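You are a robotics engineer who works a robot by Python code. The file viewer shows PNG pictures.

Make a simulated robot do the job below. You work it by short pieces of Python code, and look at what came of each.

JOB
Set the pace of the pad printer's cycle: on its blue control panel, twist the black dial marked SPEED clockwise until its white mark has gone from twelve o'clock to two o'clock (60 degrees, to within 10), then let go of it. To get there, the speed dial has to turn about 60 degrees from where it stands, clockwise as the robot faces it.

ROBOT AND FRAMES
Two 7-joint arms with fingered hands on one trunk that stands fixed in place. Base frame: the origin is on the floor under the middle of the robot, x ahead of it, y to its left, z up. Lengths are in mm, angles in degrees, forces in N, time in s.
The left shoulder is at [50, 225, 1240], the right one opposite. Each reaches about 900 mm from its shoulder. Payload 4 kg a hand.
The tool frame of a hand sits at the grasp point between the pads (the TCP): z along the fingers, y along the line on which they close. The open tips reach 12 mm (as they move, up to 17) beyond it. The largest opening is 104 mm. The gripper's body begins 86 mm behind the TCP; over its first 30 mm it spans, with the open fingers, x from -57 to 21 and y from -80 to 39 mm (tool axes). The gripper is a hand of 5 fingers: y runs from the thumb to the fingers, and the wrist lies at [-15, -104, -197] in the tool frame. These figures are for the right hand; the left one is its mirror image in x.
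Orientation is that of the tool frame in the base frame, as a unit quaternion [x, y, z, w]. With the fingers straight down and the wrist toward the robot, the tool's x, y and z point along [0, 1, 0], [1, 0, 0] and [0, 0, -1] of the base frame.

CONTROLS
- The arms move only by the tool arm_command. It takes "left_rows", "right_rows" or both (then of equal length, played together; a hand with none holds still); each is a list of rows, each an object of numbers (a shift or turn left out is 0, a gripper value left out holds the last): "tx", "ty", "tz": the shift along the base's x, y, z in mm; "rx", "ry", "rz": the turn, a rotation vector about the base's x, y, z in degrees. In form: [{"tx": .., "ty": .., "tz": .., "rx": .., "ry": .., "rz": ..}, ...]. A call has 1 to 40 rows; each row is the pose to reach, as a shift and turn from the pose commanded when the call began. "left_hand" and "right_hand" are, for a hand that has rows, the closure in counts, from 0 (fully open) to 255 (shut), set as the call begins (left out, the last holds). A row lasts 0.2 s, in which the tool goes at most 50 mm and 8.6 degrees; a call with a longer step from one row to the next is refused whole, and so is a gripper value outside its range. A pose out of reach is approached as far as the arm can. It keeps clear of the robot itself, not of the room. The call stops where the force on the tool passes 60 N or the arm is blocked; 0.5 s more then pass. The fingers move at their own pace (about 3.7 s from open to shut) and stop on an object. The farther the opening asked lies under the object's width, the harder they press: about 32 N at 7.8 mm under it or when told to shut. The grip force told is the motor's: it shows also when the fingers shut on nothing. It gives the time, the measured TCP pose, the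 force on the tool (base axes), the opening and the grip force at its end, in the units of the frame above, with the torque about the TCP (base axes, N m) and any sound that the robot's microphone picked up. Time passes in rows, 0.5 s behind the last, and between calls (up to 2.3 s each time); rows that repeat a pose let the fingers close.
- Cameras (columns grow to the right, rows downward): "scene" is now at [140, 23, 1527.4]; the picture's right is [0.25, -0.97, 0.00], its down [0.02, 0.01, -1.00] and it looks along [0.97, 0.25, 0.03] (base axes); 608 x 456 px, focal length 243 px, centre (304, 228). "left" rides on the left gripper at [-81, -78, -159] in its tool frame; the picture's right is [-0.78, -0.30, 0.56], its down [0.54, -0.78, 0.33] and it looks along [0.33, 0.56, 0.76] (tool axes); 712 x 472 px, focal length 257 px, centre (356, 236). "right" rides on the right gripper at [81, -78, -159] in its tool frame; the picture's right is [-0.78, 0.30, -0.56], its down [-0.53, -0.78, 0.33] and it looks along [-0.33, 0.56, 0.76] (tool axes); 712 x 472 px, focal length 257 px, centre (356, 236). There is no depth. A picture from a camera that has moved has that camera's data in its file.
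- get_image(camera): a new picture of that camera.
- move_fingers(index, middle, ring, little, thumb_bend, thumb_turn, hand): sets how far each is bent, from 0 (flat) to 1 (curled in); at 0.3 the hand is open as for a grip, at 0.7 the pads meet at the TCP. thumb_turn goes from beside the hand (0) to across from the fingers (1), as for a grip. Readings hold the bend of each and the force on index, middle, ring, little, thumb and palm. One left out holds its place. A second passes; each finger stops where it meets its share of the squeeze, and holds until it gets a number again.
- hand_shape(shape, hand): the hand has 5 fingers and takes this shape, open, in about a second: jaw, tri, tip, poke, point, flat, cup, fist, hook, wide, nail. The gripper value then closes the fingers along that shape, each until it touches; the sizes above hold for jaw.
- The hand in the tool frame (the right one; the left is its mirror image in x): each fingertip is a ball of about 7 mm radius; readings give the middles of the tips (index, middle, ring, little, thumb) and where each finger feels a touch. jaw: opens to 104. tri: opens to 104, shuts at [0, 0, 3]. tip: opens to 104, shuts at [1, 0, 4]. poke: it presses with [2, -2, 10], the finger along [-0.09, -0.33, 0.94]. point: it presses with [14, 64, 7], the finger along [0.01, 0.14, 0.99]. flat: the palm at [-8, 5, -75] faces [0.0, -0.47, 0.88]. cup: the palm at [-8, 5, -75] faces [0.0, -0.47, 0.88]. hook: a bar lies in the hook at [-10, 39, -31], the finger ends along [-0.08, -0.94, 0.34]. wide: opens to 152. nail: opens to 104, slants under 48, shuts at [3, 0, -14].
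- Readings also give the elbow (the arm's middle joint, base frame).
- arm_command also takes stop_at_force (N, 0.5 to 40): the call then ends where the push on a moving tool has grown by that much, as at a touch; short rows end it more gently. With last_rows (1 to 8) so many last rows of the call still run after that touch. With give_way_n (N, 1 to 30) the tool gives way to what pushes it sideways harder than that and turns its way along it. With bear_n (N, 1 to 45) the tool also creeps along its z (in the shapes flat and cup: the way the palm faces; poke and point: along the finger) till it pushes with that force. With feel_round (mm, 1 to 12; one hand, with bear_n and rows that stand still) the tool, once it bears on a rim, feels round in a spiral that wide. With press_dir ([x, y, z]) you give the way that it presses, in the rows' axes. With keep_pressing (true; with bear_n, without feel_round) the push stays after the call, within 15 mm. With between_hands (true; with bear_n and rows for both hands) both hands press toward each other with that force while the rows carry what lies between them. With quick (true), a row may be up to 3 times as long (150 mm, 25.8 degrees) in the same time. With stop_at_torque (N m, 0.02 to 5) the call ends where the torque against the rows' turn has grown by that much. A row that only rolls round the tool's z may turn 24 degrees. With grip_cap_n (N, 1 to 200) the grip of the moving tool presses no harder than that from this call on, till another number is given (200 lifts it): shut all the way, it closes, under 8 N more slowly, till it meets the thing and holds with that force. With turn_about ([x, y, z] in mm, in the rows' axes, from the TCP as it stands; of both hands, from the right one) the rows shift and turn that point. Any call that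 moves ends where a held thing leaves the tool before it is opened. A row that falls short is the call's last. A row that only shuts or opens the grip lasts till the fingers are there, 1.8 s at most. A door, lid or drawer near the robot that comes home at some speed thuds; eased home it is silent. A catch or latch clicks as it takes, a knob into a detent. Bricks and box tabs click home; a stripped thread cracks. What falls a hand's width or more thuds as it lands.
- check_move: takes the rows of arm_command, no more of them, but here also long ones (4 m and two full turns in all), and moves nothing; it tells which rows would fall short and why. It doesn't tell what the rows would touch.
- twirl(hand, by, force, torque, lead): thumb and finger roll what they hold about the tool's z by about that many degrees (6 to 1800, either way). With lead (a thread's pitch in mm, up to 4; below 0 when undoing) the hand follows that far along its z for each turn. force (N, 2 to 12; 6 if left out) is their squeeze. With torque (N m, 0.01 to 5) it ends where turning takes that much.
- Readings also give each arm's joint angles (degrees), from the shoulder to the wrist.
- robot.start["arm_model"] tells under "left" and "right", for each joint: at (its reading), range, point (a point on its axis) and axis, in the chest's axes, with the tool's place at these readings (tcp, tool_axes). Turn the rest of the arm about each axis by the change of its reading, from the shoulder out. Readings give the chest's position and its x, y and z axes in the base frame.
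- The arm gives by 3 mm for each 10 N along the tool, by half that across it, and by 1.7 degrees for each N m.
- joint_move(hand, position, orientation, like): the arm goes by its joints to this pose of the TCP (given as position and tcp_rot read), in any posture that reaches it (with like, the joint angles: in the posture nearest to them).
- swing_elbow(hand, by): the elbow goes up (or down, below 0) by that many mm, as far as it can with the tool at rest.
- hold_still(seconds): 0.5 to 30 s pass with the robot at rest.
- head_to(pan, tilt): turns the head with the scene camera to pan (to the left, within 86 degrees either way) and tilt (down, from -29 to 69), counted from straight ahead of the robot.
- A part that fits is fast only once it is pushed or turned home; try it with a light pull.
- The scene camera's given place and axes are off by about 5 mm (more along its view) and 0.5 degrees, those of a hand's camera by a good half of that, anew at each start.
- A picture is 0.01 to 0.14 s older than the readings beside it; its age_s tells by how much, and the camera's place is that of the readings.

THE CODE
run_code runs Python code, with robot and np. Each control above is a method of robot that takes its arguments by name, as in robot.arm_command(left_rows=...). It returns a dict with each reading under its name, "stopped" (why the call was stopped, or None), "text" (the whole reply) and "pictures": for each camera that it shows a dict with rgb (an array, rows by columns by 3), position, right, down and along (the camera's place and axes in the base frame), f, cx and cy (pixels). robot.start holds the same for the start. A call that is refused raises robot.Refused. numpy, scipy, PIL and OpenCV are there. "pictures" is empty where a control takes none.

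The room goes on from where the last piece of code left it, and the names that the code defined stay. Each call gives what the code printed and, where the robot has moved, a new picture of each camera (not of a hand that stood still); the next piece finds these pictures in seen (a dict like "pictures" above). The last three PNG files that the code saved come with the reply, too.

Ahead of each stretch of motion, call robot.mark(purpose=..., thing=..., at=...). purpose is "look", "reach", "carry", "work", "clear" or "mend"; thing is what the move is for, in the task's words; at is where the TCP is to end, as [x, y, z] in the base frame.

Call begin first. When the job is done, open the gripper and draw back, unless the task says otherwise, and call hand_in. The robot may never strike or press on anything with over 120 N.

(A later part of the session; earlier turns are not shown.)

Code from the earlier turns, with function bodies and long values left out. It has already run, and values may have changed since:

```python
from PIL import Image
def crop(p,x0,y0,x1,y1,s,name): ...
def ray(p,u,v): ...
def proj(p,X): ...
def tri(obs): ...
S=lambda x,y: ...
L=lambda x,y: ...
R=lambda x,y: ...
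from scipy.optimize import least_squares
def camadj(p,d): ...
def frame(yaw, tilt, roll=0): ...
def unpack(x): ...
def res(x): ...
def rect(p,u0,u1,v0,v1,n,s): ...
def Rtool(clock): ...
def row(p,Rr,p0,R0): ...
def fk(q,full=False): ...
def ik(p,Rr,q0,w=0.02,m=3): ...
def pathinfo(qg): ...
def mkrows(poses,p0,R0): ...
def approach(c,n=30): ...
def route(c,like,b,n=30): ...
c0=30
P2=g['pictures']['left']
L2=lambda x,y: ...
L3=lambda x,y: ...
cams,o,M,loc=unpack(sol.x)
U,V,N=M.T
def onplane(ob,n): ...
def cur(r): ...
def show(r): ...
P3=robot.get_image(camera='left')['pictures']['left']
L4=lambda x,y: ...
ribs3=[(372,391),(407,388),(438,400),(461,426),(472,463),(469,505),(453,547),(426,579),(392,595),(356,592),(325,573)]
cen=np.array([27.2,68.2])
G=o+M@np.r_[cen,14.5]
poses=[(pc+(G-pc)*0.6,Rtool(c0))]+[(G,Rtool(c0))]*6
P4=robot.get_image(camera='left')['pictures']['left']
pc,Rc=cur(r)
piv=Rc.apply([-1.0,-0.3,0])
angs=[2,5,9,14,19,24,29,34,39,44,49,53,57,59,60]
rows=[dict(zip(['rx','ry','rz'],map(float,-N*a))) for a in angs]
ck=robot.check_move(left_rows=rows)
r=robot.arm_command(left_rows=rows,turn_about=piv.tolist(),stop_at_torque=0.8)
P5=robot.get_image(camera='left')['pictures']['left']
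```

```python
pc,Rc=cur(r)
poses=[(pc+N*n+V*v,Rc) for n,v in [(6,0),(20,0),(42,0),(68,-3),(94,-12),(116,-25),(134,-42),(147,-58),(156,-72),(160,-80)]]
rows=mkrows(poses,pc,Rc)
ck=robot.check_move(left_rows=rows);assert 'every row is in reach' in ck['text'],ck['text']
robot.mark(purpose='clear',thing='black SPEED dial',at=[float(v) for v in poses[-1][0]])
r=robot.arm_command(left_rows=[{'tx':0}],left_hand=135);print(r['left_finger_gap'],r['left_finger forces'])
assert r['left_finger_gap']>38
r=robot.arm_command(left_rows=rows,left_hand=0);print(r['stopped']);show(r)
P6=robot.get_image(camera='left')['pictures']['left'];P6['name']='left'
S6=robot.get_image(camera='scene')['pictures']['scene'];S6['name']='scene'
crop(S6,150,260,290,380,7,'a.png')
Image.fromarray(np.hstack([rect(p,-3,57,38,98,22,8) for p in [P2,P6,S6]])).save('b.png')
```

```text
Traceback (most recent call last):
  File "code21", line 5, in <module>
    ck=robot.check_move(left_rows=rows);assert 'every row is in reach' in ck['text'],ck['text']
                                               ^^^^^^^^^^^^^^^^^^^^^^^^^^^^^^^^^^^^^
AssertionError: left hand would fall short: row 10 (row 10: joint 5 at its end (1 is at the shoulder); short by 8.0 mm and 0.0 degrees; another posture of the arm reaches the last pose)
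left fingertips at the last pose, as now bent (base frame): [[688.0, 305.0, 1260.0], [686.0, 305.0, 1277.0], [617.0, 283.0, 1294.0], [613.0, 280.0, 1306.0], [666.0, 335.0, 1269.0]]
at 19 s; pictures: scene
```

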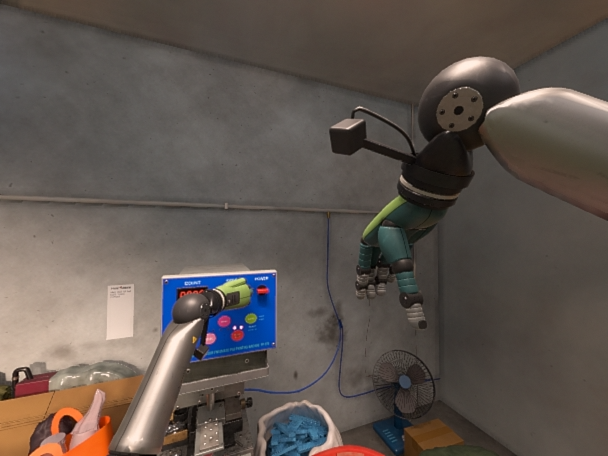

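```python
poses=[(pc+N*n,Rc) for n in (6,20,42,68,94,116,132,143,150)]
rows=mkrows(poses,pc,Rc)
ck=robot.check_move(left_rows=rows);assert 'every row is in reach' in ck['text'],ck['text']
robot.mark(purpose='clear',thing='black SPEED dial',at=[float(v) for v in poses[-1][0]])
r=robot.arm_command(left_rows=[{'tx':0}],left_hand=135);print(r['left_finger_gap'],r['left_finger forces'])
assert r['left_finger_gap']>38
r=robot.arm_command(left_rows=rows,left_hand=0);print(r['stopped']);show(r)
P6=robot.get_image(camera='left')['pictures']['left'];P6['name']='left'
S6=robot.get_image(camera='scene')['pictures']['scene'];S6['name']='scene'
crop(S6,150,260,290,380,7,'a.png')
Image.fromarray(np.hstack([rect(p,-3,57,38,98,22,8) for p in [P2,P6,S6]])).save('b.png')
```

```text
48.8 [0.0, 0.1, 0.0, 0.0, 0.0, 0.0]
None
t: 22.9
left_position: [681.4, 322.5, 1348.0]
left_tcp_rot: [0.675, 0.212, 0.674, -0.212]
left_force: [0.0, 0.3, 1.6]
left_moment: [-0.01, -0.03, -0.02]
left_finger_gap: 97.9
left_grip_force: 0.0
left_shape: tri
left_bend: [0.31, 0.3, 0.95, 0.96, 0.33, 0.98]
left_finger forces: [0.0, 0.0, 0.1, 0.1, 0.0, 0.0]
left_fingertips: [[-7.9, 55.6, 4.7], [8.3, 59.3, 4.0], [24.4, -6.9, -55.8], [36.5, -8.2, -61.8], [0.2, -59.9, 2.2]]
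left_joint angles: [54.2, 17.7, -2.0, 107.7, -164.0, 70.5, 96.9]
left_elbow: [331.9, 333.7, 1062.4]
left joints allow a turn about the tool's z of: [240.0, -10.0]
panel coords [ 26.34  68.2  164.88] clock 90.1869556663755 z [-0. -0. -1.]
at 24 s; pictures: scene, left, a.png, b.png
```

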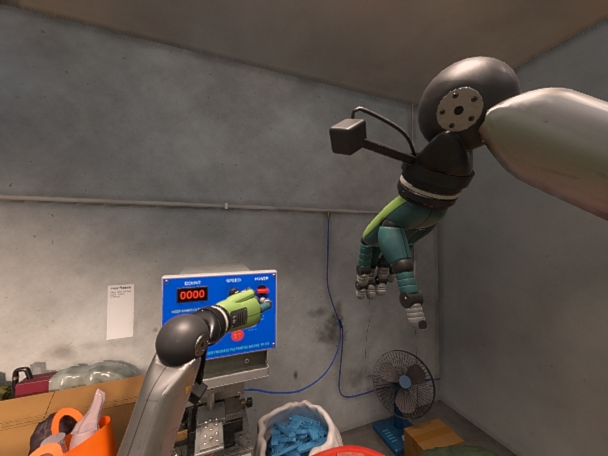

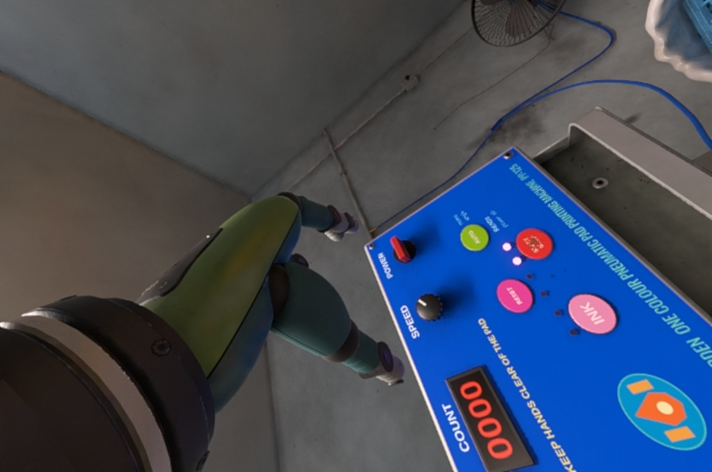

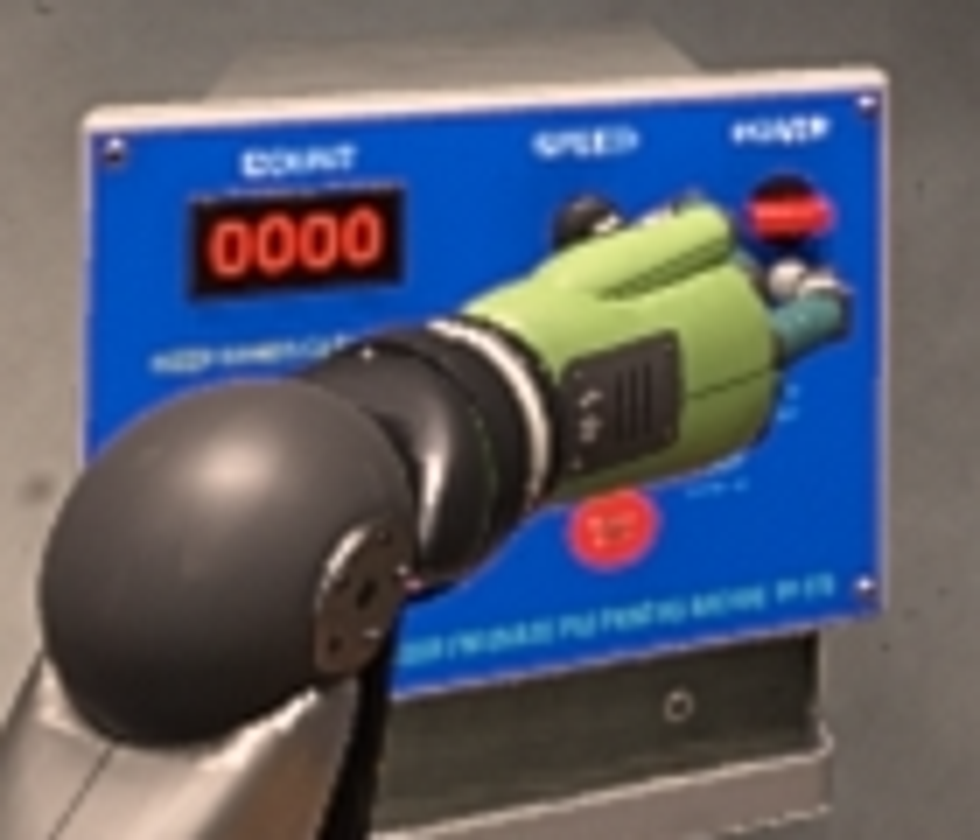

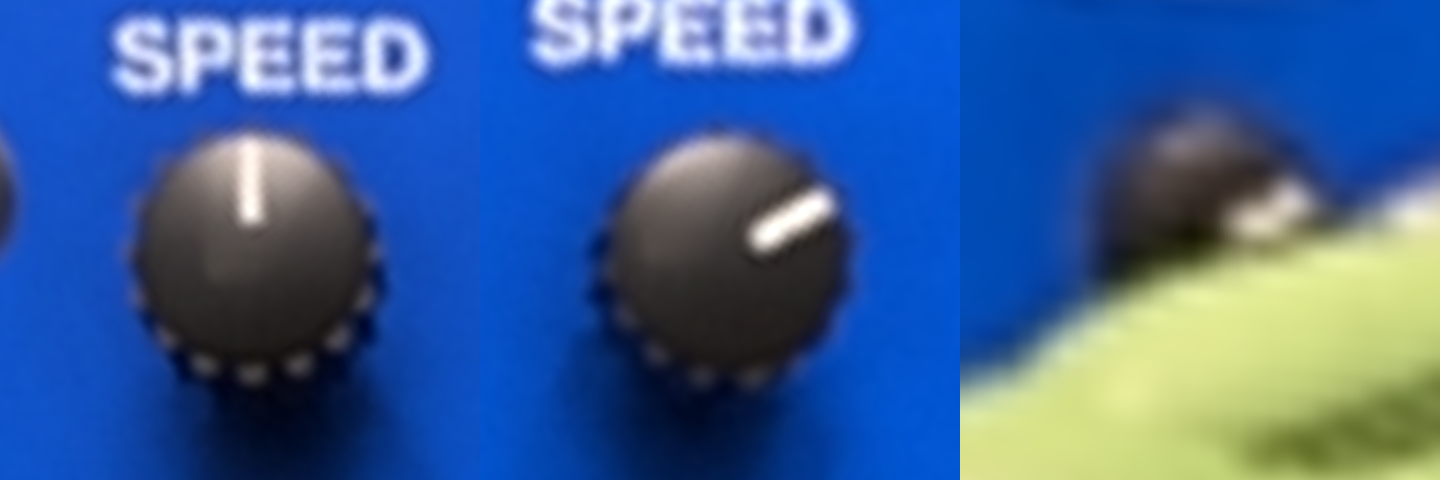

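Request:
hand_in()

```text
Handed in.
```

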